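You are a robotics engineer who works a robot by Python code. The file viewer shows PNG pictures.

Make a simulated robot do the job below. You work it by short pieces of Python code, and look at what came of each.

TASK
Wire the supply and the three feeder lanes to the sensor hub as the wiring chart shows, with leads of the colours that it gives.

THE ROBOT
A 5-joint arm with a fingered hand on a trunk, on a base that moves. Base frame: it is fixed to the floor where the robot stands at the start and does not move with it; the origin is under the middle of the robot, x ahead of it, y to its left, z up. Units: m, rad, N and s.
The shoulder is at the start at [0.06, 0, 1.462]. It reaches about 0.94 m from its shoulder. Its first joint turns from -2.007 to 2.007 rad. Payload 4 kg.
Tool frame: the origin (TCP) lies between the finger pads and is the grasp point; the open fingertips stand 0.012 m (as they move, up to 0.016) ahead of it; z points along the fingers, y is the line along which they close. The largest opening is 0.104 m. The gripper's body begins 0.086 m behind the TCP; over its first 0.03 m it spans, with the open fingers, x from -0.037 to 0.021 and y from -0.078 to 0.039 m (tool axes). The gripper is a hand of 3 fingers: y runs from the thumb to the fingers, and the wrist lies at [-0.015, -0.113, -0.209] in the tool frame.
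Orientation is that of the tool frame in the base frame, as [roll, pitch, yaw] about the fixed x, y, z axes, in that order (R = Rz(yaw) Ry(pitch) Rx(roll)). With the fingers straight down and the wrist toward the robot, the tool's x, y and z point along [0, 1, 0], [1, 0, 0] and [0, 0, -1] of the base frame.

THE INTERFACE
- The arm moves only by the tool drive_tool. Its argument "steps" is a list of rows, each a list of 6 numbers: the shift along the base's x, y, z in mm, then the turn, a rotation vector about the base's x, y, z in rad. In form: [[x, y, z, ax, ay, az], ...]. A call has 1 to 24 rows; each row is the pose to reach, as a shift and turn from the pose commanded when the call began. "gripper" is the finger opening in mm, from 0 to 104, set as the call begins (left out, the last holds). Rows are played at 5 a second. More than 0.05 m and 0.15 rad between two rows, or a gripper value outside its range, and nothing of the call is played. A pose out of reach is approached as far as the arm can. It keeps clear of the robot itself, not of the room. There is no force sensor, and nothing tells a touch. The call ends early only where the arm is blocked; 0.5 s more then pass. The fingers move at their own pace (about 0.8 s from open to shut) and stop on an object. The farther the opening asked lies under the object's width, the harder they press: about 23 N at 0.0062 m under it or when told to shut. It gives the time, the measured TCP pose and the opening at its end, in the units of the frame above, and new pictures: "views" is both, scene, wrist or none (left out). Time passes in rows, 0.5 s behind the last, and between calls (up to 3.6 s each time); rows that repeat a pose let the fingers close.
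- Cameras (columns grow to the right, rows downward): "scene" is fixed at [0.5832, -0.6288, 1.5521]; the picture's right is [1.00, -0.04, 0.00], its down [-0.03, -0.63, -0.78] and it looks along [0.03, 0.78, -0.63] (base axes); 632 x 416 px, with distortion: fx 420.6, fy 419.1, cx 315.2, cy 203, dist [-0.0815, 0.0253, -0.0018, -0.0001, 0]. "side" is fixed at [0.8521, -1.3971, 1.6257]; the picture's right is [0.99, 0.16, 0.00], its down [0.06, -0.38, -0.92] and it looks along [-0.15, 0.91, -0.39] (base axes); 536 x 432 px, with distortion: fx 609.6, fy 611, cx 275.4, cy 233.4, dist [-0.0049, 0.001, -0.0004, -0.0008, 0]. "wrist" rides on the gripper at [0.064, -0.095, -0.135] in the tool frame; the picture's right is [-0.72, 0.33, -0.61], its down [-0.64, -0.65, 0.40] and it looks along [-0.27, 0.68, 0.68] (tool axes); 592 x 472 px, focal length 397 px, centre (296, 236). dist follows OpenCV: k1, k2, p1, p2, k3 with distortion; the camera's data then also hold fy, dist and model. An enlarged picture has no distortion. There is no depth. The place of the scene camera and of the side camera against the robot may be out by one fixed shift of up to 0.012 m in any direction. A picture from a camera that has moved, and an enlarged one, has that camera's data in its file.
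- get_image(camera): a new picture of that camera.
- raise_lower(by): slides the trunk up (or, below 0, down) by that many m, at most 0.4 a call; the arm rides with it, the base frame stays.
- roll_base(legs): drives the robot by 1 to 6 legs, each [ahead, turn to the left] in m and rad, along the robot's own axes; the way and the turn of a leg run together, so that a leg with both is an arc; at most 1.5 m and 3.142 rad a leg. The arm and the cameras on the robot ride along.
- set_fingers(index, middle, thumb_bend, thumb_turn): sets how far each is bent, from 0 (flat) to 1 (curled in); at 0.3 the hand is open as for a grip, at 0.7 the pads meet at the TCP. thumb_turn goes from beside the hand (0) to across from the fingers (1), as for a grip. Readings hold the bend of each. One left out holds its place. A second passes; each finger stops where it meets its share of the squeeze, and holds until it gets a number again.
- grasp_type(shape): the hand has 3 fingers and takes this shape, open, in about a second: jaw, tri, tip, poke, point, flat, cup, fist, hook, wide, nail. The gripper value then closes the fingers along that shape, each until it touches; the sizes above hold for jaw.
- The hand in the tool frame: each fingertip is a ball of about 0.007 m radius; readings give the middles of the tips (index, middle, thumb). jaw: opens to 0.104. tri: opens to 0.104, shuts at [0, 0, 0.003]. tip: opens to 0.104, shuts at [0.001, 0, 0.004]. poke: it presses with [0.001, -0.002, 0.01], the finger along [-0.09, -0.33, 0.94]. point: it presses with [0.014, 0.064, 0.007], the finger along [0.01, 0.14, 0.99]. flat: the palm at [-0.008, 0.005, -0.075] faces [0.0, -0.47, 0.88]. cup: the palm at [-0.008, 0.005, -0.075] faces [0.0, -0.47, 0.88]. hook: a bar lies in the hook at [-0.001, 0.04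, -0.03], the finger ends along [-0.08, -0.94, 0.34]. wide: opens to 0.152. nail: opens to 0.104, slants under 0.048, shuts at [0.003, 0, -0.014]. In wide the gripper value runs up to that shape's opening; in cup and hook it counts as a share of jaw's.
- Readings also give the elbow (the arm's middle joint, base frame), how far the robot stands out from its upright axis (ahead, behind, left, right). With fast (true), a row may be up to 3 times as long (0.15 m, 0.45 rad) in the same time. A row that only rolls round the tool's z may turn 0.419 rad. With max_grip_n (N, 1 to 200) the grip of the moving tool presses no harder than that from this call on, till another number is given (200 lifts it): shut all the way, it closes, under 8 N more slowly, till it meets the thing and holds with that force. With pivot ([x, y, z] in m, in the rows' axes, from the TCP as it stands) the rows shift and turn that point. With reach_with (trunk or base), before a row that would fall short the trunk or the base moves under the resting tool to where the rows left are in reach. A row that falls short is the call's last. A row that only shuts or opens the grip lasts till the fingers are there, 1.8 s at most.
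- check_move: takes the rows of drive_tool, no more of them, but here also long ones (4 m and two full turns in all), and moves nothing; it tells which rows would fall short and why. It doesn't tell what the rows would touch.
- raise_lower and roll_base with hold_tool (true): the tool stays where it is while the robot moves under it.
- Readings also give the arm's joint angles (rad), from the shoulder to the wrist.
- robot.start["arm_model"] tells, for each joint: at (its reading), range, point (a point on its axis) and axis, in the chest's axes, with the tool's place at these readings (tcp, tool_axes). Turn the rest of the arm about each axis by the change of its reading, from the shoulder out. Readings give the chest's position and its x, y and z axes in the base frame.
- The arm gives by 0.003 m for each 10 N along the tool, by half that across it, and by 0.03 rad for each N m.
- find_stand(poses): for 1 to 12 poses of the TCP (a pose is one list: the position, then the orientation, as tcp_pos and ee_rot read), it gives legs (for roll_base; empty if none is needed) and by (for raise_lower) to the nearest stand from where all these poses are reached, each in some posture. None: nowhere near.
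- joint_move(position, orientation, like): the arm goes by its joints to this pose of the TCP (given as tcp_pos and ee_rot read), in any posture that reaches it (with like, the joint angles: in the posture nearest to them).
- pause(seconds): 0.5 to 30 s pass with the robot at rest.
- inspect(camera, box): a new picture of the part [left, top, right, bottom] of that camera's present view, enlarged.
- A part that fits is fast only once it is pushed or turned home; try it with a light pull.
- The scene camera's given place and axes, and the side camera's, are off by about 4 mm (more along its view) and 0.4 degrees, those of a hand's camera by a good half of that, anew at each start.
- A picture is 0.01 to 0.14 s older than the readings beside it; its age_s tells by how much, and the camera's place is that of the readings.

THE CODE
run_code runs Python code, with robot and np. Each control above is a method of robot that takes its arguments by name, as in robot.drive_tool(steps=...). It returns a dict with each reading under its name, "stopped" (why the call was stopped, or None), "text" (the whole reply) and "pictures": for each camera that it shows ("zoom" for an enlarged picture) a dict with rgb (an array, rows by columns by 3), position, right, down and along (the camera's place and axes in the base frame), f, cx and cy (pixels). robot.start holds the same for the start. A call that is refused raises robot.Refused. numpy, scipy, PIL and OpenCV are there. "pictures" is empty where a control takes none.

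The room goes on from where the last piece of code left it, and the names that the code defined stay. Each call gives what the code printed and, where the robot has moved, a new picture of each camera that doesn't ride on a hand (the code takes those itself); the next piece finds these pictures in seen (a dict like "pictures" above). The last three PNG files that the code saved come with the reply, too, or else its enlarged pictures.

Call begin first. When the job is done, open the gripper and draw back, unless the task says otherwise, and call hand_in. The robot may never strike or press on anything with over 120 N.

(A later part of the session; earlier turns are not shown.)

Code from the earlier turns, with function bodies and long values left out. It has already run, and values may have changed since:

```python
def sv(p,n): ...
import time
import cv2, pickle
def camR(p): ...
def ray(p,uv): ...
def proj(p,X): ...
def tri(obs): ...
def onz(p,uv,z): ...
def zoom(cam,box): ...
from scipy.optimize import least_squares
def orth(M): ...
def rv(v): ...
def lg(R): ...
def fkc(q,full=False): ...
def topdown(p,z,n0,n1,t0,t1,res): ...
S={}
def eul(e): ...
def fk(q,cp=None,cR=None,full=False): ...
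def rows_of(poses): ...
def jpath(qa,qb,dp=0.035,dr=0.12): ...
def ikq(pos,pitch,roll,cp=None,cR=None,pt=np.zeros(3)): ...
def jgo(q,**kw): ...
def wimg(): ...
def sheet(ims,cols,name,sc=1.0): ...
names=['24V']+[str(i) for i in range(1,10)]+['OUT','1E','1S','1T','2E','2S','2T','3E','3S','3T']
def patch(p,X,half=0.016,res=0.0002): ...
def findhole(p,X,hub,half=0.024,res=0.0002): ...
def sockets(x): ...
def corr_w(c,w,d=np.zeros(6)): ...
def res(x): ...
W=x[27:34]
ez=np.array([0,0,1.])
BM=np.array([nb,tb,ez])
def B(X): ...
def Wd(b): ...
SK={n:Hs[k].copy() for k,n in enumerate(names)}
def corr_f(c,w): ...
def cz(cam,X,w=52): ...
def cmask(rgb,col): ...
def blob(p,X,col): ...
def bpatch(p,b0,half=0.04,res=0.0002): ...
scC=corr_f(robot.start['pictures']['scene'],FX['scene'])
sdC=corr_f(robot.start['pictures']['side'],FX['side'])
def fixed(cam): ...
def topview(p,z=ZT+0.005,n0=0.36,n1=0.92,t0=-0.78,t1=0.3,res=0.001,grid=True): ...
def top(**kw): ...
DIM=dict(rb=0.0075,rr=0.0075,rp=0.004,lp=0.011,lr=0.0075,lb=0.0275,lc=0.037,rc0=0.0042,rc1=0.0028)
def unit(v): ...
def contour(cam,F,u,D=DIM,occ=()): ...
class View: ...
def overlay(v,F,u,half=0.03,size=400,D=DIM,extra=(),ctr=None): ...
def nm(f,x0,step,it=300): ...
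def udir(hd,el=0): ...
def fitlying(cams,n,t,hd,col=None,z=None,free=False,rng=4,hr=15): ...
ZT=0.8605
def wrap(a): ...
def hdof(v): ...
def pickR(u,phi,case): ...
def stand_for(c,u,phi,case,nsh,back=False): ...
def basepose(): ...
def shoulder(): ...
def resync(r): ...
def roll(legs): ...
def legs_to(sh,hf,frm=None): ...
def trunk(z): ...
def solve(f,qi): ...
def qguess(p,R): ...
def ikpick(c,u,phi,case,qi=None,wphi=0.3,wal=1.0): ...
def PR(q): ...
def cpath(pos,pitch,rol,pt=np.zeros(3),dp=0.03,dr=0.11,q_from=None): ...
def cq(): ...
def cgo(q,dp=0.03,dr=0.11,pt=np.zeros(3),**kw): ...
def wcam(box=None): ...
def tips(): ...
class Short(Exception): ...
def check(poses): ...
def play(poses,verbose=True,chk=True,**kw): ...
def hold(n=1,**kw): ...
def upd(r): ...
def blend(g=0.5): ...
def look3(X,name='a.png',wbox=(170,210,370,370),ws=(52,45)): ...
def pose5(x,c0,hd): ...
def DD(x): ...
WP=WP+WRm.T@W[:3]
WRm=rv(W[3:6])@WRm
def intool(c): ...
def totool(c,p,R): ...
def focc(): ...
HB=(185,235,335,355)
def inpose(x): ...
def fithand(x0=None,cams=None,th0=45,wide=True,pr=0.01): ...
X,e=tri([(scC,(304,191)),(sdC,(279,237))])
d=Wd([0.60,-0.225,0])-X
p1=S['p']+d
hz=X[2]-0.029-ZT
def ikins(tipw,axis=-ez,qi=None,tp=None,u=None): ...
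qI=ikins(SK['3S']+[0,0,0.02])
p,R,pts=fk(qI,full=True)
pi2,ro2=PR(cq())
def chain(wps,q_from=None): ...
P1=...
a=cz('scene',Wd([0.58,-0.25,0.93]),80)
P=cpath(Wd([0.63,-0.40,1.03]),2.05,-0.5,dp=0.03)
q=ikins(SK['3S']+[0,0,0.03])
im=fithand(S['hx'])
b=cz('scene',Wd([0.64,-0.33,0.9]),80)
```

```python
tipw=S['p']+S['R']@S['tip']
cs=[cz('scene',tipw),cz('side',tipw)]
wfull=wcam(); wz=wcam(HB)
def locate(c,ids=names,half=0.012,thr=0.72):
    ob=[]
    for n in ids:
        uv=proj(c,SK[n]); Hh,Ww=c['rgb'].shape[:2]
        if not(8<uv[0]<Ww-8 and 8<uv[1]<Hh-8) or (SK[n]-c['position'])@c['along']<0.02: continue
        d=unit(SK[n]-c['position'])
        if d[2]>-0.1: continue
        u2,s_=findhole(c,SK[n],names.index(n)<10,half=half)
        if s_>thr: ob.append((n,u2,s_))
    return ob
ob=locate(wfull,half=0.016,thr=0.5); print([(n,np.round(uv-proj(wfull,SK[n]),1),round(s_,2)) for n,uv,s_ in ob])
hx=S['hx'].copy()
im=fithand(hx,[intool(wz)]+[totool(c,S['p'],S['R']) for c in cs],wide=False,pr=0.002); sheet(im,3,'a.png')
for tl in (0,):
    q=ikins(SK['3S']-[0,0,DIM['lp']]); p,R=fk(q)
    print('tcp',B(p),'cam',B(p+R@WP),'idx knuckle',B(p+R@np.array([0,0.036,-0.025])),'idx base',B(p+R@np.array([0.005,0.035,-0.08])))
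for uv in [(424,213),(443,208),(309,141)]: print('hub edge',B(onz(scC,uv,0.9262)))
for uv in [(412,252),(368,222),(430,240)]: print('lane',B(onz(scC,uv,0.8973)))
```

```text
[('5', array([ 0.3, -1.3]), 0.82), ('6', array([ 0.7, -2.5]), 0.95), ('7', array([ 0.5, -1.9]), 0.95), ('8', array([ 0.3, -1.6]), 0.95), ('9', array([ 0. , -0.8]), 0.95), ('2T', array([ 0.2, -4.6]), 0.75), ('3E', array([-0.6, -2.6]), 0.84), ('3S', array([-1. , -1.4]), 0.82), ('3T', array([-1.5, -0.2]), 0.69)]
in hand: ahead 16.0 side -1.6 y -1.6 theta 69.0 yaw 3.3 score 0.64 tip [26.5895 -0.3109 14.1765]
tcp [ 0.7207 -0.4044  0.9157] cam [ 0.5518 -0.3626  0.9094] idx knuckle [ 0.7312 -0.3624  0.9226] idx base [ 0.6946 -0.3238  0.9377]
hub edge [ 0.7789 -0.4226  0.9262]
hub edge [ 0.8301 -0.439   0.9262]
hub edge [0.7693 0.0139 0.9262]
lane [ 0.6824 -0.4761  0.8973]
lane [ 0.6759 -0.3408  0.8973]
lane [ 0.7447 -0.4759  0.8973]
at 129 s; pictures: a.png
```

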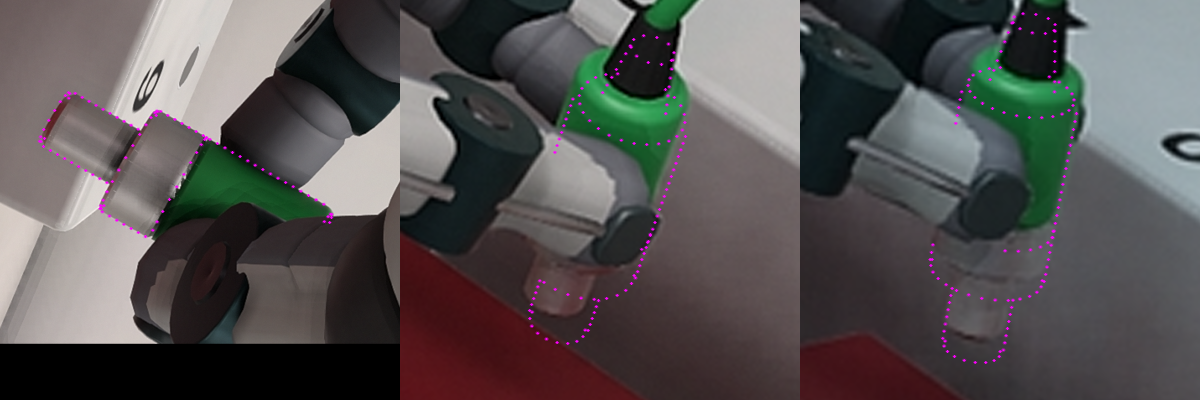

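```python
def wrist_at(c,p,R):
    Rc=WRm@R.T; return dict(rgb=c['rgb'],position=p+R@WP,right=Rc[0],down=Rc[1],along=Rc[2],f=c['f'],cx=c['cx'],cy=c['cy'])
def handpose(c,p0=None,R0_=None,ids=names,verbose=True):
    if p0 is None:
        Rw=camR(c).T@WRm; pw=c['position']-Rw@WP
        R0_=rv(lg(Rw@S['R'].T)/3+lg(S['Rc']@S['R'].T)/3)@S['R']; p0=(pw+S['p']+S['pc'])/3
    ob=locate(wrist_at(c,p0,R0_),ids,half=0.0125,thr=0.62)
    def mk(x): return p0+x[:3]*1e-3,rv(x[3:]*1e-3)@R0_
    def f(x):
        cc=wrist_at(c,*mk(x)); return np.r_[np.concatenate([(proj(cc,SK[n])-uv)/0.3 for n,uv,_ in ob]+[np.zeros(0)]),x[:3]/1.2,x[3:]/3]
    s=least_squares(f,np.zeros(6),loss='soft_l1'); p,R=mk(s.x)
    if verbose: print('holes',[(n,np.round(s.fun[2*i:2*i+2]*.3,1).tolist()) for i,(n,_,_) in enumerate(ob)],'hand-cmd mm',np.round(B(p-S['pc'])*1000,1),'hand-read',np.round(B(p-S['p'])*1000,1),'rot',np.round(lg(R@S['Rc'].T),3))
    return p,R
hp,hR=handpose(wfull)
im=fithand(hx,[intool(wz)]+[totool(c,hp,hR) for c in cs],wide=True,pr=0.001); 
im+=fithand(hx,[totool(c,hp,hR) for c in cs],wide=True,pr=0.001); im.append(overlay(View(intool(wz),np.zeros(3),focc()),S['F'],S['u'],half=0.026)); sheet(im,3,'a.png')
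```

```text
holes [('2T', [0.0, -0.0]), ('3E', [-0.0, 0.1]), ('3S', [-0.1, 0.0]), ('3T', [0.1, -0.1])] hand-cmd mm [2.2 1.5 1.2] hand-read [1.8 2.2 1.7] rot [0.001 0.001 0.   ]
in hand: ahead 16.0 side -1.9 y -1.4 theta 70.0 yaw 2.8 score 0.97 tip [26.6813 -0.3401 14.0348]
in hand: ahead 16.0 side -1.9 y -0.5 theta 70.3 yaw 3.3 score 0.61 tip [26.7998  0.7531 13.9515]
at 129 s; pictures: a.png
```

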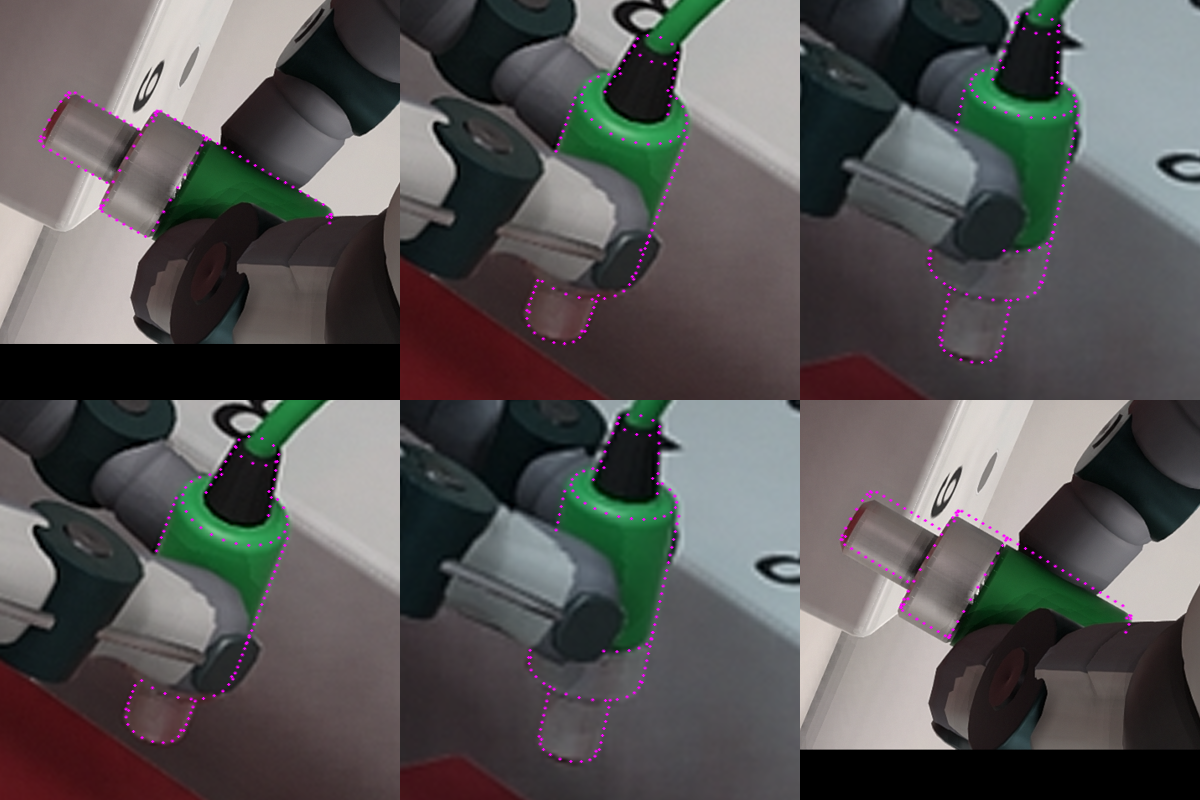

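```python
def measure(sock,wide=False,fixedcams=('scene','side'),x0=None,pr=0.001):
    tipw=S['pc']+S.get('bias',0)+S['Rc']@S['tip']
    cs=[cz(c,tipw+[0,0,0.012]) for c in fixedcams]; wf=wcam(); wz=wcam(HB)
    hp,hR=handpose(wf); S['bias']=hp-S['pc']; S['Rb']=hR@S['Rc'].T; S['hp'],S['hR']=hp,hR
    cams=[intool(wz)]+[totool(c,hp,hR) for c in cs]
    fithand(S['hx'] if x0 is None else x0,cams,wide=wide,pr=pr)
    tw=hp+hR@S['tip']; uw=hR@S['u']; S['tw']=tw; S['uw']=uw
    print('tip-socket mm',np.round(B(tw-SK[sock])*1000,2),'tilt deg',np.round(np.degrees(B(uw)[:2]),1),'gap',S['gap'])
    a=np.linspace(0,2*np.pi,24,endpoint=False); ring=(SK[sock]+0.0045*np.c_[np.cos(a),np.sin(a),0*a]-hp)@hR
    oc=focc(); return [overlay(View(c,np.zeros(3),oc),S['F'],S['u'],half=0.024,extra=[ring],ctr=S['F']-0.004*S['u']) for c in cams]
def tipto(sock,h,off=(0,0),dp=0.004,settle=1,**kw):
    q=ikins(SK[sock]+Wd([off[0],off[1],0])+[0,0,h]-S['bias'],axis=S.get('Rb',np.eye(3)).T@-ez,qi=cq()); p,R=fk(q)
    P=cpath(p+R@S['tip'],*PR(q),pt=S['tip'],dp=dp,dr=0.06); return play(P+[P[-1]]*settle,**kw)
im=fithand(hx,[intool(wz)]+[totool(c,hp,hR) for c in cs],wide=True,pr=0.001); S['bias']=hp-S['pc']
tipto('3S',0.005,dp=0.008)
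sheet(measure('3S',wide=True),3,'a.png')
```

```text
in hand: ahead 16.0 side -1.9 y -1.4 theta 70.0 yaw 2.8 score 0.97 tip [26.6813 -0.3401 14.0348]
t 130.5 pB [ 0.7165 -0.4051  0.9297] err mm [-1.7  0.6 -1.2] rot [-0.005  0.004  0.   ] q [-0.379  1.731  1.304 -1.15  -1.396] gap 0.0098 cz 1.4622
holes [] hand-cmd mm [-0.7  0.6 -0.4] hand-read [ 1.  -0.1  0.8] rot [-0.003  0.002  0.   ]
in hand: ahead 15.8 side -1.8 y -0.9 theta 70.1 yaw 0.3 score 0.72 tip [26.5901 -1.0862 13.8412]
tip-socket mm [-3.61 -1.38  3.6 ] tilt deg [-2.2 -1.7] gap 0.0098
at 130 s; pictures: scene, side, a.png
```

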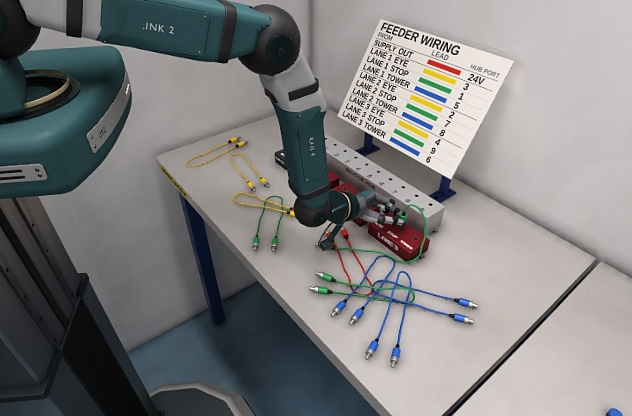

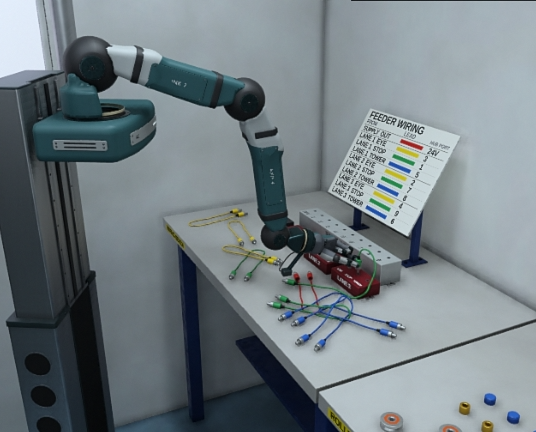

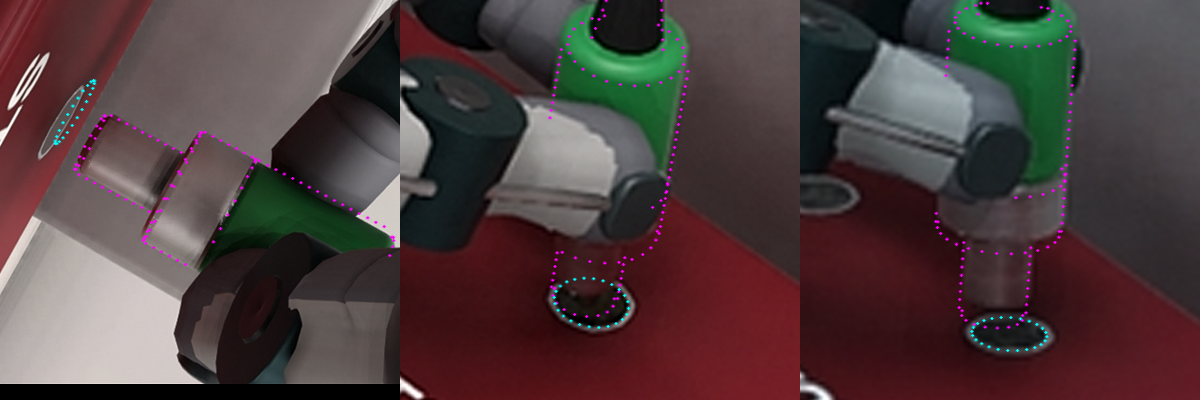

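```python
def edgesc(v,P,T,w,sig):
    a=v.pr(P); t=v.pr(P+T*1e-4)-a; t/=np.linalg.norm(t,axis=1)[:,None]+1e-12
    G=v.grad(sig); Hh,Ww=G.shape[:2]; ins=(a[:,0]>1)&(a[:,0]<Ww-2)&(a[:,1]>1)&(a[:,1]<Hh-2); a=np.clip(a,0,[Ww-2,Hh-2])
    i=a.astype(int); f=a-i; fx,fy=f[:,:1],f[:,1:]
    g=G[i[:,1],i[:,0]]*(1-fx)*(1-fy)+G[i[:,1],i[:,0]+1]*fx*(1-fy)+G[i[:,1]+1,i[:,0]]*(1-fx)*fy+G[i[:,1]+1,i[:,0]+1]*fx*fy
    gn=g[:,:3]*t[:,1:]-g[:,3:]*t[:,:1]; return gn.mean(1)*ins
_a=np.linspace(0,2*np.pi,28,endpoint=False); RC=np.c_[np.cos(_a),np.sin(_a),0*_a]; RT=np.c_[-np.sin(_a),np.cos(_a),0*_a]
def near(sock,d=0.05): return [n for n in names if np.linalg.norm(SK[n]-SK[sock])<d]
def ringsc(v,socks,hp,hR,sig):
    P=np.concatenate([SK[n]+0.0045*RC for n in socks]); T=np.concatenate([RT]*len(socks))
    g=-edgesc(v,(P-hp)@hR,T@hR,None,sig); return float((g/(np.abs(g)+0.1)).sum())/100
def measure(sock,wide=False,fixedcams=('scene','side'),x0=None,usewrist=True,wring=0.8,verbose=True):
    hp0=S['pc']+S.get('bias',0); hR=rv(0.5*lg(S['R']@S['Rc'].T))@S['Rc']
    if np.linalg.norm(hp0-S['p'])>0.005: hp0=S['p']+S.get('bias',0)
    tipw=hp0+hR@S['tip']
    cs=[cz(c,tipw+[0,0,0.012]) for c in fixedcams]; wz=intool(wcam(HB))
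    uv=np.atleast_2d(proj(intool(dict(rgb=None,f=397.3*(1+W[6]),cx=296,cy=236)),(np.array([SK[n] for n in near(sock)])-hp0)@hR)); c=np.clip((uv.min(0)+uv.max(0))/2,[140,112],[451,359])
    wr=intool(wcam([c[0]-140,c[1]-112,c[0]+140,c[1]+112]))
    oc=focc(); vw=View(wz,np.zeros(3),oc); vr=View(wr,np.zeros(3)); vf=[View(totool(c,hp0,hR),np.zeros(3),oc) for c in cs]; C0=[v.C.copy() for v in vf]; ns=near(sock)
    def parts(x,sig):
        F,u=inpose(x[:5]); d=x[5:]*1e-3; o=[vw.score(F,u,sig) if usewrist else 0, wring*ringsc(vr,ns,hp0+d,hR,min(sig,0.4))]
        for v,c0 in zip(vf,C0):
            v.C=c0-hR.T@d; v.cam['position']=v.C; o.append(v.score(F,u,max(sig,0.3)))
        return o
    f=lambda x,sig:-sum(parts(x,sig))+0.002*((x[2]+1)**2+(x[4]/2)**2*0.5+((x[1]+1.5)/3)**2*0.5)+0.002*(x[5:]**2).sum()/2
    x=np.r_[S['hx'] if x0 is None else x0,0,0,0]
    if usewrist:
        g=[x[:5]]+([x[:5]+np.array([a,b,0,c,0]) for a in (-2,0,2) for b in (-1.5,0,1.5) for c in (-4,-2,0,2,4)] if wide else [])
        f1=lambda y,sig:-vw.score(*inpose(y),sig)+0.004*((y[2]-x[2])**2+(y[4]-x[4])**2)
        y=min(g,key=lambda y:f1(y,0.6)); y,_=nm(lambda y:f1(y,0.4),y,[.5,.5,.3,.6,.4],150); x[:5]=y
    r_=(-3,-1.5,0,1.5,3); g=[np.r_[x[:5],a,b,c] for a in r_ for b in r_ for c in r_]
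    best=[]
    for i in np.argsort([f(y,0.8) for y in g])[:2]:
        d,_=nm(lambda d:f(np.r_[x[:5],d],0.45),g[i][5:],[.7]*3,70); best.append((np.r_[x[:5],d],_))
    x=min(best,key=lambda b:b[1])[0]
    x,fv=nm(lambda y:f(y,0.35),x,[.4,.4,.4,.5,.5,.5,.5,.5],350); x,fv=nm(lambda y:f(y,0.22),x,[.2,.2,.2,.3,.3,.25,.25,.25],350)
    sc_=parts(x,0.22); F,u=inpose(x[:5]); hp=hp0+x[5:]*1e-3
    S.update(hx=x[:5],F=F,u=u,tip=F+u*DIM['lp'],hp=hp,hR=hR,nb=hp-S['pc'],Rb=hR@S['Rc'].T); tw=hp+hR@S['tip']; uw=hR@u; S['tw']=tw; S['uw']=uw
    if verbose: print('ahead %.1f side %.1f y %.1f th %.1f yaw %.1f'%(x[0],x[1],x[2],x[3]*3,x[4]*3),'scores',np.round(sc_,2),'hand-cmd',np.round(B(S['nb'])*1000,1),'| TIP',np.round(B(tw-SK[sock])*1000,2),'tilt',np.round(np.degrees(B(uw)[:2]),1),'gap',S['gap'])
    ring=(SK[sock]+0.0045*RC-hp)@hR; vr.occ=oc
    return [overlay(v,F,u,half=0.022,size=360,extra=[ring],ctr=F-0.002*u) for v in [vr]+vf]
S['bias']=Wd([0.002,0.0015,0.001]); t0=time.time()
sheet(measure('3S'),3,'a.png'); print(time.time()-t0)
```

```text
ahead 15.8 side -3.1 y -0.5 th 70.7 yaw 1.4 scores [0.36 0.14 0.25 0.26] hand-cmd [ 0.6  3.7 -0.8] | TIP [-0.95  1.66  3.13] tilt [-1.8 -0.5] gap 0.0098
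13.798967599868774
at 130 s; pictures: a.png
```

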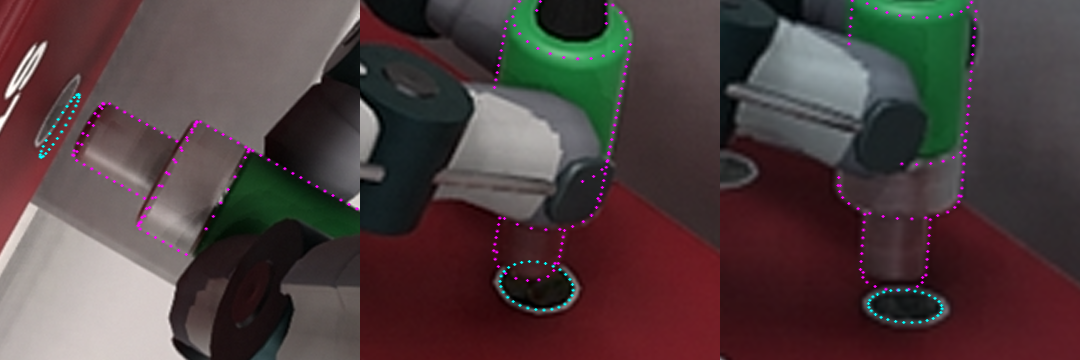

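```python
def measure(sock,wide=False,fixedcams=('scene','side'),x0=None,usewrist=True,wring=0.8,verbose=True,rr=4.0,rings=None):
    hp0=S['pc']+S.get('bias',0); hR=rv(0.5*lg(S['R']@S['Rc'].T))@S['Rc']
    if np.linalg.norm(S['pc']-S['p'])>0.004: hp0=S['p']+S.get('bias',0); hR=S['R']
    tipw=hp0+hR@S['tip']; ns=near(sock) if rings is None else rings
    cs=[cz(c,tipw+[0,0,0.012]) for c in fixedcams]; wz=intool(wcam(HB))
    uv=np.atleast_2d(proj(intool(dict(rgb=None,f=397.3*(1+W[6]),cx=296,cy=236)),(np.array([SK[n] for n in ns])-hp0)@hR)); c=np.clip((uv.min(0)+uv.max(0))/2,[140,112],[451,359])
    wr=intool(wcam([c[0]-140,c[1]-112,c[0]+140,c[1]+112]))
    oc=focc(); vw=View(wz,np.zeros(3),oc); vr=View(wr,np.zeros(3)); vf=[View(totool(c,hp0,hR),np.zeros(3),oc) for c in cs]; C0=[v.C.copy() for v in vf]
    def fixsc(F,u,d,sig):
        o=[]
        for v,c0 in zip(vf,C0):
            v.C=c0-hR.T@d; v.cam['position']=v.C; o.append(v.score(F,u,max(sig,0.3)))
        return o
    def parts(x,sig):
        F,u=inpose(x[:5]); d=x[5:]*1e-3
        return [vw.score(F,u,sig) if usewrist else 0, wring*ringsc(vr,ns,hp0+d,hR,min(sig,0.3))]+fixsc(F,u,d,sig)
    f=lambda x,sig:-sum(parts(x,sig))+0.002*((x[2]+0.8)**2+(x[4]/2)**2*0.5+((x[1]+2)/3)**2*0.5)+0.001*(x[5:]**2).sum()/2
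    x=np.r_[S['hx'] if x0 is None else x0,0,0,0]
    if usewrist:
        g=[x[:5]]+([x[:5]+np.array([a,b,0,c,0]) for a in (-2,0,2) for b in (-1.5,0,1.5) for c in (-4,-2,0,2,4)] if wide else [])
        f1=lambda y,sig:-vw.score(*inpose(y),sig)+0.004*((y[2]-x[2])**2+(y[4]-x[4])**2)
        y=min(g,key=lambda y:f1(y,0.6)); y,_=nm(lambda y:f1(y,0.4),y,[.5,.5,.3,.6,.4],150); x[:5]=y
    e0=unit(SK[sock]-hp0-hR@WP); e1=unit(np.cross(e0,ez)); e2=np.cross(e1,e0); gr=np.arange(-rr,rr+.01,0.33)
    d=max((a*e1+b*e2 for a in gr for b in gr),key=lambda d:ringsc(vr,ns,hp0+d*1e-3,hR,0.3)-0.001*d@d)
    F,u=inpose(x[:5])
    if vf: d=max((d+a*e0 for a in np.arange(-4,4.1,0.5)),key=lambda d:sum(fixsc(F,u,d*1e-3,0.5))-0.001*d@d)
    x[5:]=d
    x,fv=nm(lambda y:f(y,0.4),x,[.4,.4,.4,.5,.5,.3,.3,.2],350); x,fv=nm(lambda y:f(y,0.22),x,[.2,.2,.2,.3,.3,.2,.2,.15],350)
    sc_=parts(x,0.22); F,u=inpose(x[:5]); hp=hp0+x[5:]*1e-3
    S.update(hx=x[:5],F=F,u=u,tip=F+u*DIM['lp'],hp=hp,hR=hR,nb=hp-S['pc'],Rb=hR@S['Rc'].T); tw=hp+hR@S['tip']; uw=hR@u; S['tw']=tw; S['uw']=uw
    if verbose: print('ahead %.1f side %.1f y %.1f th %.1f yaw %.1f'%(x[0],x[1],x[2],x[3]*3,x[4]*3),'scores',np.round(sc_,2),'hand-cmd',np.round(B(S['nb'])*1000,1),'| TIP',np.round(B(tw-SK[sock])*1000,2),'tilt',np.round(np.degrees(B(uw)[:2]),1),'gap',S['gap'])
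    ring=(SK[sock]+0.0045*RC-hp)@hR; vr.occ=oc
    return [overlay(v,F,u,half=0.022,size=360,extra=[ring],ctr=F-0.002*u) for v in [vr]+vf]
sheet(measure('3S'),3,'a.png')
```

```text
ahead 15.7 side -3.0 y -0.5 th 70.3 yaw 1.4 scores [0.34 0.15 0.24 0.28] hand-cmd [-0.3  3.  -0.7] | TIP [-1.73  0.83  3.32] tilt [-1.5 -0.7] gap 0.0098
at 130 s; pictures: a.png
```

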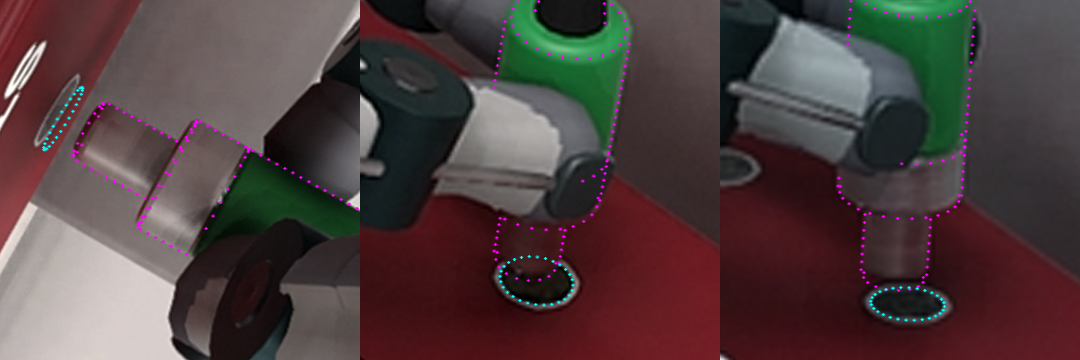

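```python
def holeuv(cam,n,rad_mm=4.5):
    X=SK[n]; uv=proj(cam,X); Hh,Ww=cam['rgb'].shape[:2]; dist=(X-cam['position'])@cam['along']
    if dist<0.03: return None,0
    pm=cam['f']/dist*1e-3; ss=3
    ring=proj(cam,X+0.0085*RC)-uv; hw,hh=(np.ceil(np.abs(ring).max(0))+2).astype(int); sr=int(rad_mm*pm)+1
    x0,y0=int(round(uv[0])),int(round(uv[1]))
    if x0-hw<0 or y0-hh<0 or x0+hw>=Ww or y0+hh>=Hh: return None,0
    xs=x0+(np.arange(-hw*ss-1,hw*ss+2))/ss; ys=y0+(np.arange(-hh*ss-1,hh*ss+2))/ss; xx,yy=np.meshgrid(xs,ys)
    d=np.stack([(xx-cam['cx'])/cam['f'],(yy-cam['cy'])/cam['f'],np.ones_like(xx)],-1)@camR(cam); t=(X[2]-cam['position'][2])/np.minimum(d[...,2],-1e-6)
    r=np.linalg.norm((cam['position']+d*t[...,None]-X)[...,:2],axis=-1); hub=names.index(n)<10
    T=np.where(r<0.0045,0.15,np.where(r<0.0057,1.0,0.95 if hub else 0.2)).astype(np.float32); M=(r<0.0085).astype(np.float32)
    T=cv2.GaussianBlur(cv2.resize(T,(2*hw+1,2*hh+1),interpolation=cv2.INTER_AREA),(0,0),0.6); M=(cv2.resize(M,(2*hw+1,2*hh+1),interpolation=cv2.INTER_AREA)>0.3).astype(np.float32)
    G=cv2.copyMakeBorder(cam['rgb'][...,1].astype(np.float32)/255,sr,sr,sr,sr,cv2.BORDER_REPLICATE)[y0-hh:y0+hh+2*sr+1,x0-hw:x0+hw+2*sr+1]
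    Tz=(T-(T*M).sum()/M.sum())*M; N=M.sum(); s1=cv2.matchTemplate(G,M,cv2.TM_CCORR); s2=cv2.matchTemplate(G*G,M,cv2.TM_CCORR)
    m=cv2.matchTemplate(G,Tz,cv2.TM_CCORR)/np.sqrt((np.maximum(s2-s1*s1/N,0)+N*1e-4)*(Tz*Tz).sum())
    i,j=np.unravel_index(m.argmax(),m.shape)
    if not(0<i<m.shape[0]-1 and 0<j<m.shape[1]-1): return None,0
    di=0.5*(m[i-1,j]-m[i+1,j])/(m[i-1,j]-2*m[i,j]+m[i+1,j]); dj=0.5*(m[i,j-1]-m[i,j+1])/(m[i,j-1]-2*m[i,j]+m[i,j+1])
    return uv+np.array([j+dj-sr,i+di-sr]),float(m[i,j])
USED=set()
def handfit(wcs,hp0,hR0,ids=None,thr=0.6):
    ob=[]
    for c in wcs:
        cw=wrist_at(c,hp0,hR0)
        for n in (ids or names):
            if n in USED or np.linalg.norm(SK[n]-hp0)>0.2: continue
            uv,s_=holeuv(cw,n)
            if s_>thr: ob.append((c,n,uv,s_,c['f']/np.linalg.norm(SK[n]-cw['position'])*1e-3))
    mk=lambda x:(hp0+x[:3]*1e-3,rv(x[3:]*1e-3)@hR0)
    f=lambda x:np.r_[np.concatenate([(proj(wrist_at(c,*mk(x)),SK[n])-uv)/pm/0.12 for c,n,uv,_,pm in ob]+[np.zeros(0)]),x[:3]/1.5,x[3:]/2.5]
    s=least_squares(f,np.zeros(6),loss='soft_l1'); s=least_squares(f,s.x,loss='cauchy'); J=s.jac; C=np.linalg.inv(J.T@J)[:3,:3]
    return mk(s.x)+(C,[(o[1],round(o[3],2),round(float(np.linalg.norm(s.fun[2*i:2*i+2])*.12),2)) for i,o in enumerate(ob)])
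def measure(sock,wide=False,fixedcams=('scene','side'),x0=None,usewrist=True,verbose=True):
    hp0=S['pc']+S.get('bias',0); hR=rv(0.5*lg(S['R']@S['Rc'].T))@S['Rc']
    if np.linalg.norm(S['pc']-S['p'])>0.004: hp0=S['p']+S.get('bias',0); hR=S['R']
    tipw=hp0+hR@S['tip']; ns=near(sock)
    cs=[cz(c,tipw+[0,0,0.012]) for c in fixedcams]; wz=intool(wcam(HB))
    uv=np.atleast_2d(proj(intool(dict(rgb=None,f=397.3*(1+W[6]),cx=296,cy=236)),(np.array([SK[n] for n in ns])-hp0)@hR)); c=np.clip((uv.min(0)+uv.max(0))/2,[140,112],[451,359])
    wr=intool(wcam([c[0]-140,c[1]-112,c[0]+140,c[1]+112]))
    hp0,hR,C,info=handfit([wr,wcam()],hp0,hR); Ci=np.linalg.inv(C+np.eye(3)*0.15**2)
    oc=focc(); vw=View(wz,np.zeros(3),oc); vr=View(wr,np.zeros(3),oc); vf=[View(totool(c,hp0,hR),np.zeros(3),oc) for c in cs]; C0=[v.C.copy() for v in vf]
    def fixsc(F,u,d,sig):
        o=[]
        for v,c0 in zip(vf,C0):
            v.C=c0-hR.T@d; v.cam['position']=v.C; o.append(v.score(F,u,max(sig,0.3)))
        return o
    def parts(x,sig):
        F,u=inpose(x[:5]); return [vw.score(F,u,sig) if usewrist else 0]+fixsc(F,u,x[5:]*1e-3,sig)
    f=lambda x,sig:-sum(parts(x,sig))+0.002*((x[2]+0.8)**2+(x[4]/2)**2*0.5+((x[1]+2)/3)**2*0.5)+0.006*x[5:]@Ci@x[5:]
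    x=np.r_[S['hx'] if x0 is None else x0,0,0,0]
    g=[x]+([x+np.array([a,b,0,c,0,0,0,0]) for a in (-2,0,2) for b in (-1.5,0,1.5) for c in (-4,-2,0,2,4)] if wide else [])
    x=min(g,key=lambda y:f(y,0.7))
    y,_=nm(lambda y:f(np.r_[y,0,0,0],0.6),x[:5],[.6,.6,.5,.7,.6],150); x=np.r_[y,0,0,0]
    x,fv=nm(lambda y:f(y,0.4),x,[.4,.4,.4,.5,.5,.3,.3,.2],350); x,fv=nm(lambda y:f(y,0.22),x,[.2,.2,.2,.3,.3,.2,.2,.15],350)
    sc_=parts(x,0.22); F,u=inpose(x[:5]); hp=hp0+x[5:]*1e-3
    S.update(hx=x[:5],F=F,u=u,tip=F+u*DIM['lp'],hp=hp,hR=hR,nb=hp-S['pc'],Rb=hR@S['Rc'].T); tw=hp+hR@S['tip']; uw=hR@u; S['tw']=tw; S['uw']=uw
    if verbose:
        print(' holes',len(info),[i for i in info if i[0] in ns or i[2]>0.3],'sd',np.round(np.sqrt(np.diag(BM@C@BM.T)),2))
        print('ahead %.1f side %.1f y %.1f th %.1f yaw %.1f'%(x[0],x[1],x[2],x[3]*3,x[4]*3),'scores',np.round(sc_,2),'hand-cmd',np.round(B(S['nb'])*1000,1),'| TIP',np.round(B(tw-SK[sock])*1000,2),'tilt',np.round(np.degrees(B(uw)[:2]),1),'gap',S['gap'])
    ring=(SK[sock]+0.0045*RC-hp)@hR
    return [overlay(v,F,u,half=0.022,size=360,extra=[ring],ctr=F-0.002*u) for v in [vr]+vf]
sheet(measure('3S'),3,'a.png')
```

```text
code34:14: RuntimeWarning: invalid value encountered in scalar divide
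  Tz=(T-(T*M).sum()/M.sum())*M; N=M.sum(); s1=cv2.matchTemplate(G,M,cv2.TM_CCORR); s2=cv2.matchTemplate(G*G,M,cv2.TM_CCORR)
code34:15: RuntimeWarning: invalid value encountered in divide
  m=cv2.matchTemplate(G,Tz,cv2.TM_CCORR)/np.sqrt((np.maximum(s2-s1*s1/N,0)+N*1e-4)*(Tz*Tz).sum())
 holes 4 [('3E', 0.63, 0.06), ('3S', 0.62, 0.01), ('3E', 0.6, 0.23)] sd [0.32 0.1  0.1 ]
ahead 15.7 side -1.6 y -1.5 th 70.1 yaw 2.0 scores [0.33 0.27 0.33] hand-cmd [1.  2.1 0.5] | TIP [-1.94  0.49  4.5 ] tilt [-0.9 -0.4] gap 0.0098
at 130 s; pictures: a.png
```

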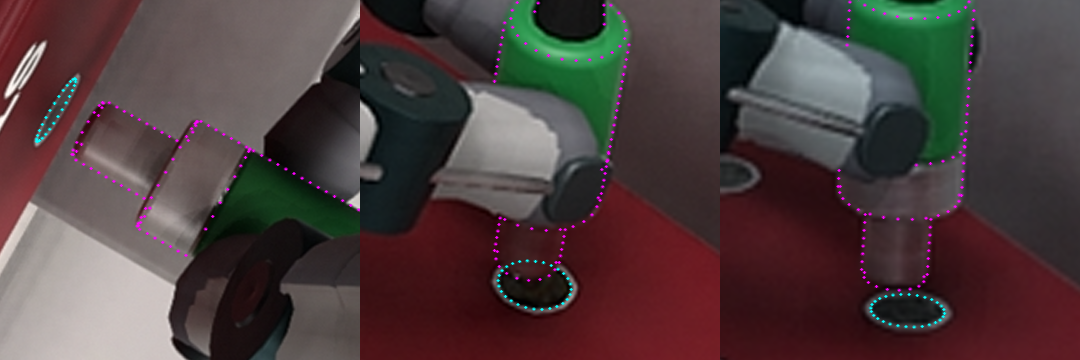

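```python
import warnings; warnings.filterwarnings('ignore')
S['bias']=S['nb']; tipto('3S',0.002)
im=measure('3S'); S['bias']=S['nb']
e=B(S['tw']-SK['3S'])
if np.hypot(*e[:2])>0.0005:
    tipto('3S',0.002); im=measure('3S'); S['bias']=S['nb']; e=B(S['tw']-SK['3S'])
if np.hypot(*e[:2])<0.0008:
    tipto('3S',-0.005,dp=0.002); im+=measure('3S')
sheet(im,3,'a.png')
```

```text
t 130.9 pB [ 0.718  -0.4056  0.927 ] err mm [-1.6  0.8 -1.4] rot [-0.001  0.001  0.001] q [-0.379  1.747  1.281 -1.161 -1.386] gap 0.0098 cz 1.4622
 holes 2 [('3E', 0.66, 0.04)] sd [0.47 0.14 0.19]
ahead 15.8 side -1.8 y -1.4 th 70.1 yaw 1.9 scores [0.32 0.27 0.31] hand-cmd [1.1 2.9 0.8] | TIP [0.39 0.8  2.32] tilt [ 0.1 -0. ] gap 0.0098
t 131.4 pB [ 0.7184 -0.4062  0.9277] err mm [-0.8  1.  -0.4] rot [-0.004 -0.001  0.003] q [-0.379  1.747  1.281 -1.161 -1.386] gap 0.0098 cz 1.4622
 holes 3 [('3E', 0.61, 0.14), ('3S', 0.69, 0.02)] sd [0.31 0.11 0.11]
ahead 15.7 side -1.3 y -1.7 th 70.1 yaw 1.9 scores [0.33 0.28 0.3 ] hand-cmd [1.7 3.1 1.2] | TIP [0.03 0.3  2.39] tilt [-0.  -0.1] gap 0.0098
t 132.9 pB [ 0.7182 -0.4058  0.9226] err mm [-0.9  1.8  1.9] rot [-0.006 -0.002  0.002] q [-0.377  1.766  1.255 -1.154 -1.388] gap 0.0091 cz 1.4622
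 holes 1 [] sd [1.39 0.59 0.33]
ahead 15.9 side -1.4 y -1.1 th 71.1 yaw 1.7 scores [0.34 0.34 0.27] hand-cmd [2.1 3.3 3.2] | TIP [ 0.46  0.3  -2.67] tilt [-0.9  0.5] gap 0.0091
at 133 s; pictures: scene, side, a.png
```

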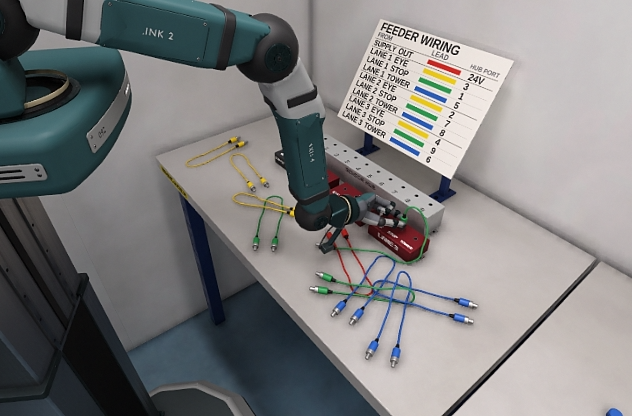

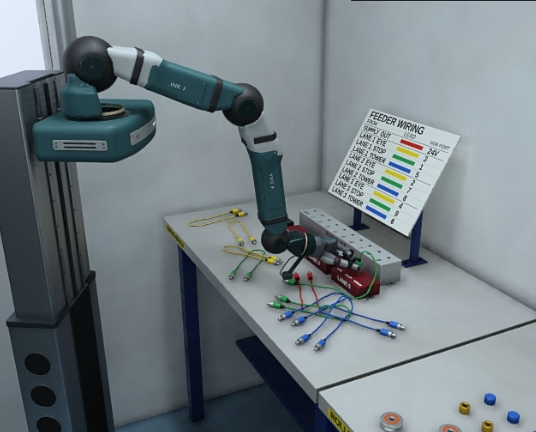

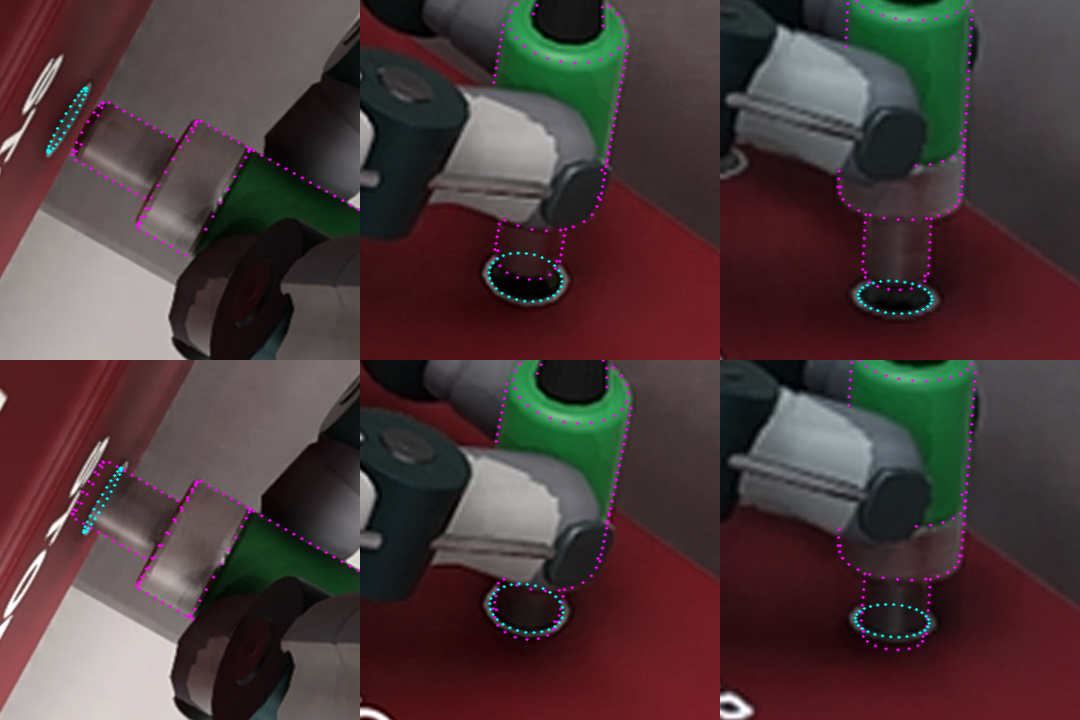

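```python
def down(d,n=None,settle=1,**kw):
    pi_,ro_=PR(cq()); P=cpath(S['pc']-[0,0,d],pi_,ro_,dp=0.002 if n is None else abs(d)/n); return play(P+[P[-1]]*settle,**kw)
down(0.005); im=measure('3S'); print(tips())
down(0.005); im+=measure('3S'); print(tips())
sheet(im,3,'a.png')
```

```text
t 134.0 pB [ 0.7197 -0.406   0.9185] err mm [0.5 1.6 2.8] rot [-0.002  0.002  0.   ] q [-0.377  1.78   1.234 -1.145 -1.384] gap 0.0086 cz 1.462
 holes 0 [] sd [1.5 1.5 1.5]
ahead 14.6 side -3.2 y -0.9 th 72.4 yaw 0.8 scores [0.34 0.26 0.25] hand-cmd [0.8 3.4 4.4] | TIP [ 0.38  0.33 -5.83] tilt [-2.4  0.9] gap 0.0086
[[ 0.0016  0.0116  0.0033]
 [-0.0088 -0.0018 -0.0584]
 [ 0.0017 -0.0107  0.0026]]
t 134.8 pB [ 0.7202 -0.406   0.9165] err mm [1.  1.6 5.8] rot [ 0.001 -0.001  0.002] q [-0.377  1.792  1.218 -1.145 -1.382] gap 0.0085 cz 1.4615
 holes 0 [] sd [1.5 1.5 1.5]
ahead 14.8 side -2.4 y -0.7 th 71.1 yaw -0.8 scores [0.38 0.27 0.23] hand-cmd [0.8 3.9 6.5] | TIP [ 0.72  0.16 -7.46] tilt [-2.6 -1.1] gap 0.0085
[[ 0.0016  0.0116  0.0033]
 [-0.0088 -0.0018 -0.0584]
 [-0.0014 -0.0104  0.0035]]
at 135 s; pictures: scene, side, a.png
```

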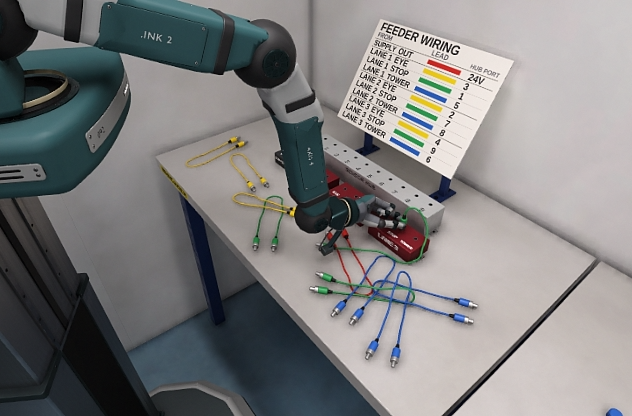

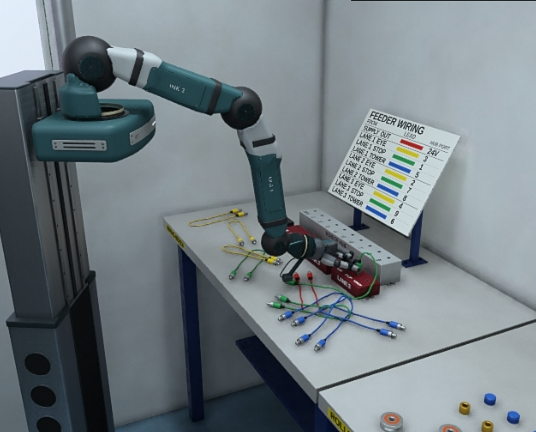

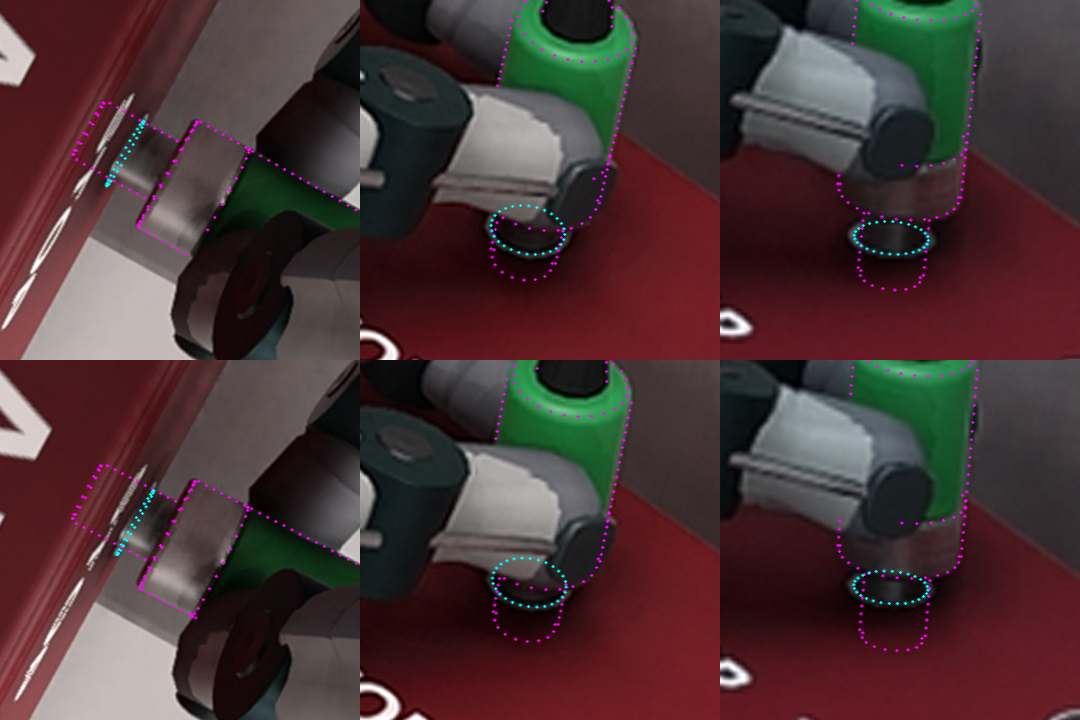

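```python
cw=S['p']+S['R']@WP; print(B(cw))
sheet([cz('side',cw,45)['rgb'],cz('scene',cw,52)['rgb'][:,50:-50],cz('side',S['p'],45)['rgb']],3,'a.png',0.9); print(S['r']['text'])
```

```text
[ 0.5519 -0.3631  0.9048]
time_s: 134.8
tcp_pos: [0.8216, 0.0919, 0.9165]
ee_rot: [-3.047, 1.223, 3.034]
finger_gap: 0.0085
shape: tip
bend: [0.67, 1.0, 0.67, 1.0]
fingertips: [[0.0016, 0.0116, 0.0033], [-0.0088, -0.0018, -0.0584], [-0.0014, -0.0104, 0.0035]]
joint angles: [-0.377, 1.792, 0.0, 1.218, 0.0, -1.145, -1.382]
elbow: [0.5366, -0.0153, 1.3527]
joints allow a turn about the tool's z of: [0.0, -0.524]
trunk travel left (down, up): [-0.975, 0.015]
robot x, y, heading: [0.1913, -0.1685, 0.093]
stands out: [0.669, 0.286, 0.326, 0.326]
chest position: [0.1889, -0.1693, 1.4615]
chest axes: [[0.9957, 0.0932, 0.0013], [-0.0932, 0.9957, 0.0], [-0.0013, -0.0001, 1.0]]
at 135 s; pictures: a.png
```

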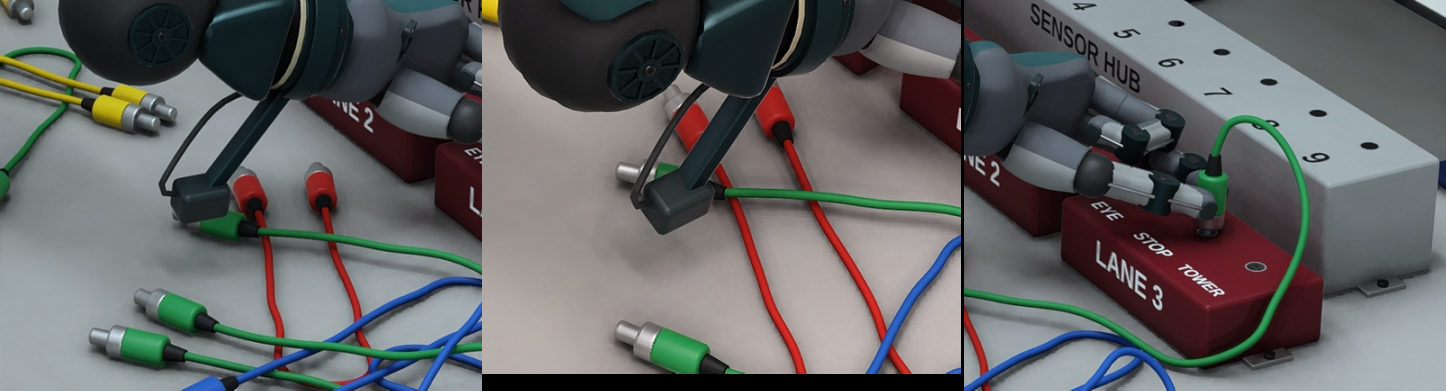

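```python
down(0.004,settle=2); im=measure('3S'); print(tips(),S['r']['chest axes'])
sheet(im,3,'a.png')
```

```text
t 135.9 pB [ 0.72   -0.4056  0.9128] err mm [0.8 2.  6.1] rot [ 0.001 -0.001  0.002] q [-0.377  1.803  1.203 -1.14  -1.384] gap 0.0083 cz 1.4615
 holes 0 [] sd [1.5 1.5 1.5]
ahead 14.6 side -2.1 y -1.0 th 71.6 yaw 0.3 scores [0.3  0.26 0.23] hand-cmd [1.2 3.6 7.3] | TIP [  0.47   0.28 -11.12] tilt [-2.1  0. ] gap 0.0083
[[ 0.0016  0.0116  0.0033]
 [-0.0088 -0.0018 -0.0584]
 [-0.0001 -0.011   0.0033]] [[0.9957, 0.0928, 0.0012], [-0.0928, 0.9957, 0.0002], [-0.0012, -0.0003, 1.0]]
at 136 s; pictures: scene, side, a.png
```

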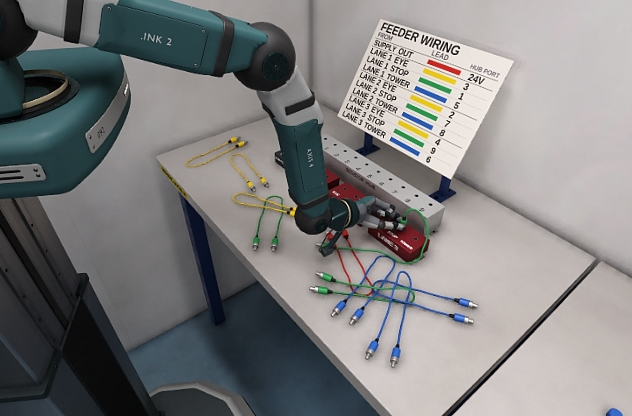

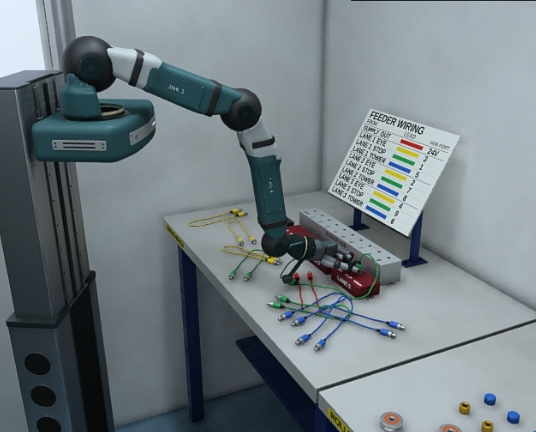

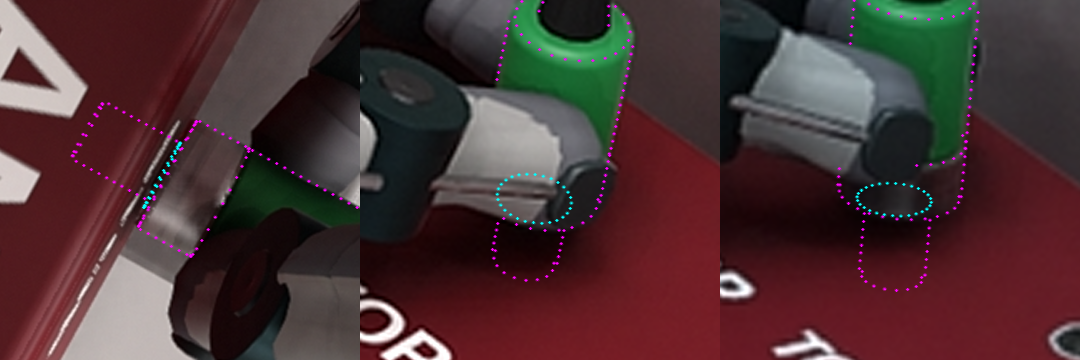

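```python
down(0.0015,settle=1); im=measure('3S')
down(-0.0075); im2=measure('3S')
down(-0.003); im3=measure('3S'); print(tips())
down(0.003)
sheet([im[0],im2[0],im3[0]],3,'a.png')
```

```text
t 136.6 pB [ 0.7197 -0.4056  0.9125] err mm [0.5 1.9 7.3] rot [ 0.002 -0.004  0.001] q [-0.377  1.806  1.201 -1.141 -1.384] gap 0.0083 cz 1.4615
 holes 0 [] sd [1.5 1.5 1.5]
ahead 15.7 side -2.1 y -1.0 th 71.6 yaw 0.4 scores [0.23 0.26 0.23] hand-cmd [1.  3.7 9.8] | TIP [  0.43   0.44 -11.15] tilt [-1.8  0.1] gap 0.0083
t 137.7 pB [ 0.7196 -0.4047  0.9137] err mm [0.5 2.9 1. ] rot [-0.003  0.004  0.   ] q [-0.377  1.791  1.223 -1.141 -1.384] gap 0.0083 cz 1.4625
 holes 0 [] sd [1.5 1.5 1.5]
ahead 15.0 side -1.2 y -2.0 th 70.1 yaw 1.1 scores [0.24 0.26 0.22] hand-cmd [1.9 3.5 2. ] | TIP [  0.4    0.25 -11.8 ] tilt [-0.7 -0.5] gap 0.0083
t 138.8 pB [ 0.7192 -0.4061  0.916 ] err mm [0.1 1.4 0.3] rot [-0.006  0.007  0.002] q [-0.377  1.784  1.23  -1.138 -1.384] gap 0.009 cz 1.4626
 holes 0 [] sd [1.5 1.5 1.5]
ahead 16.3 side -1.6 y -1.6 th 71.6 yaw 2.8 scores [0.28 0.29 0.23] hand-cmd [1.4 2.5 1.2] | TIP [  0.08   0.05 -11.09] tilt [-0.6  1.7] gap 0.009
[[ 0.0011  0.0111  0.0043]
 [-0.0094 -0.002  -0.0592]
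 [ 0.0028 -0.011   0.0023]]
t 139.5 pB [ 0.7187 -0.4064  0.915 ] err mm [-0.4  1.2  2.3] rot [-0.005  0.005  0.001] q [-0.375  1.791  1.218 -1.136 -1.386] gap 0.0086 cz 1.4629
at 140 s; pictures: scene, side, a.png
```

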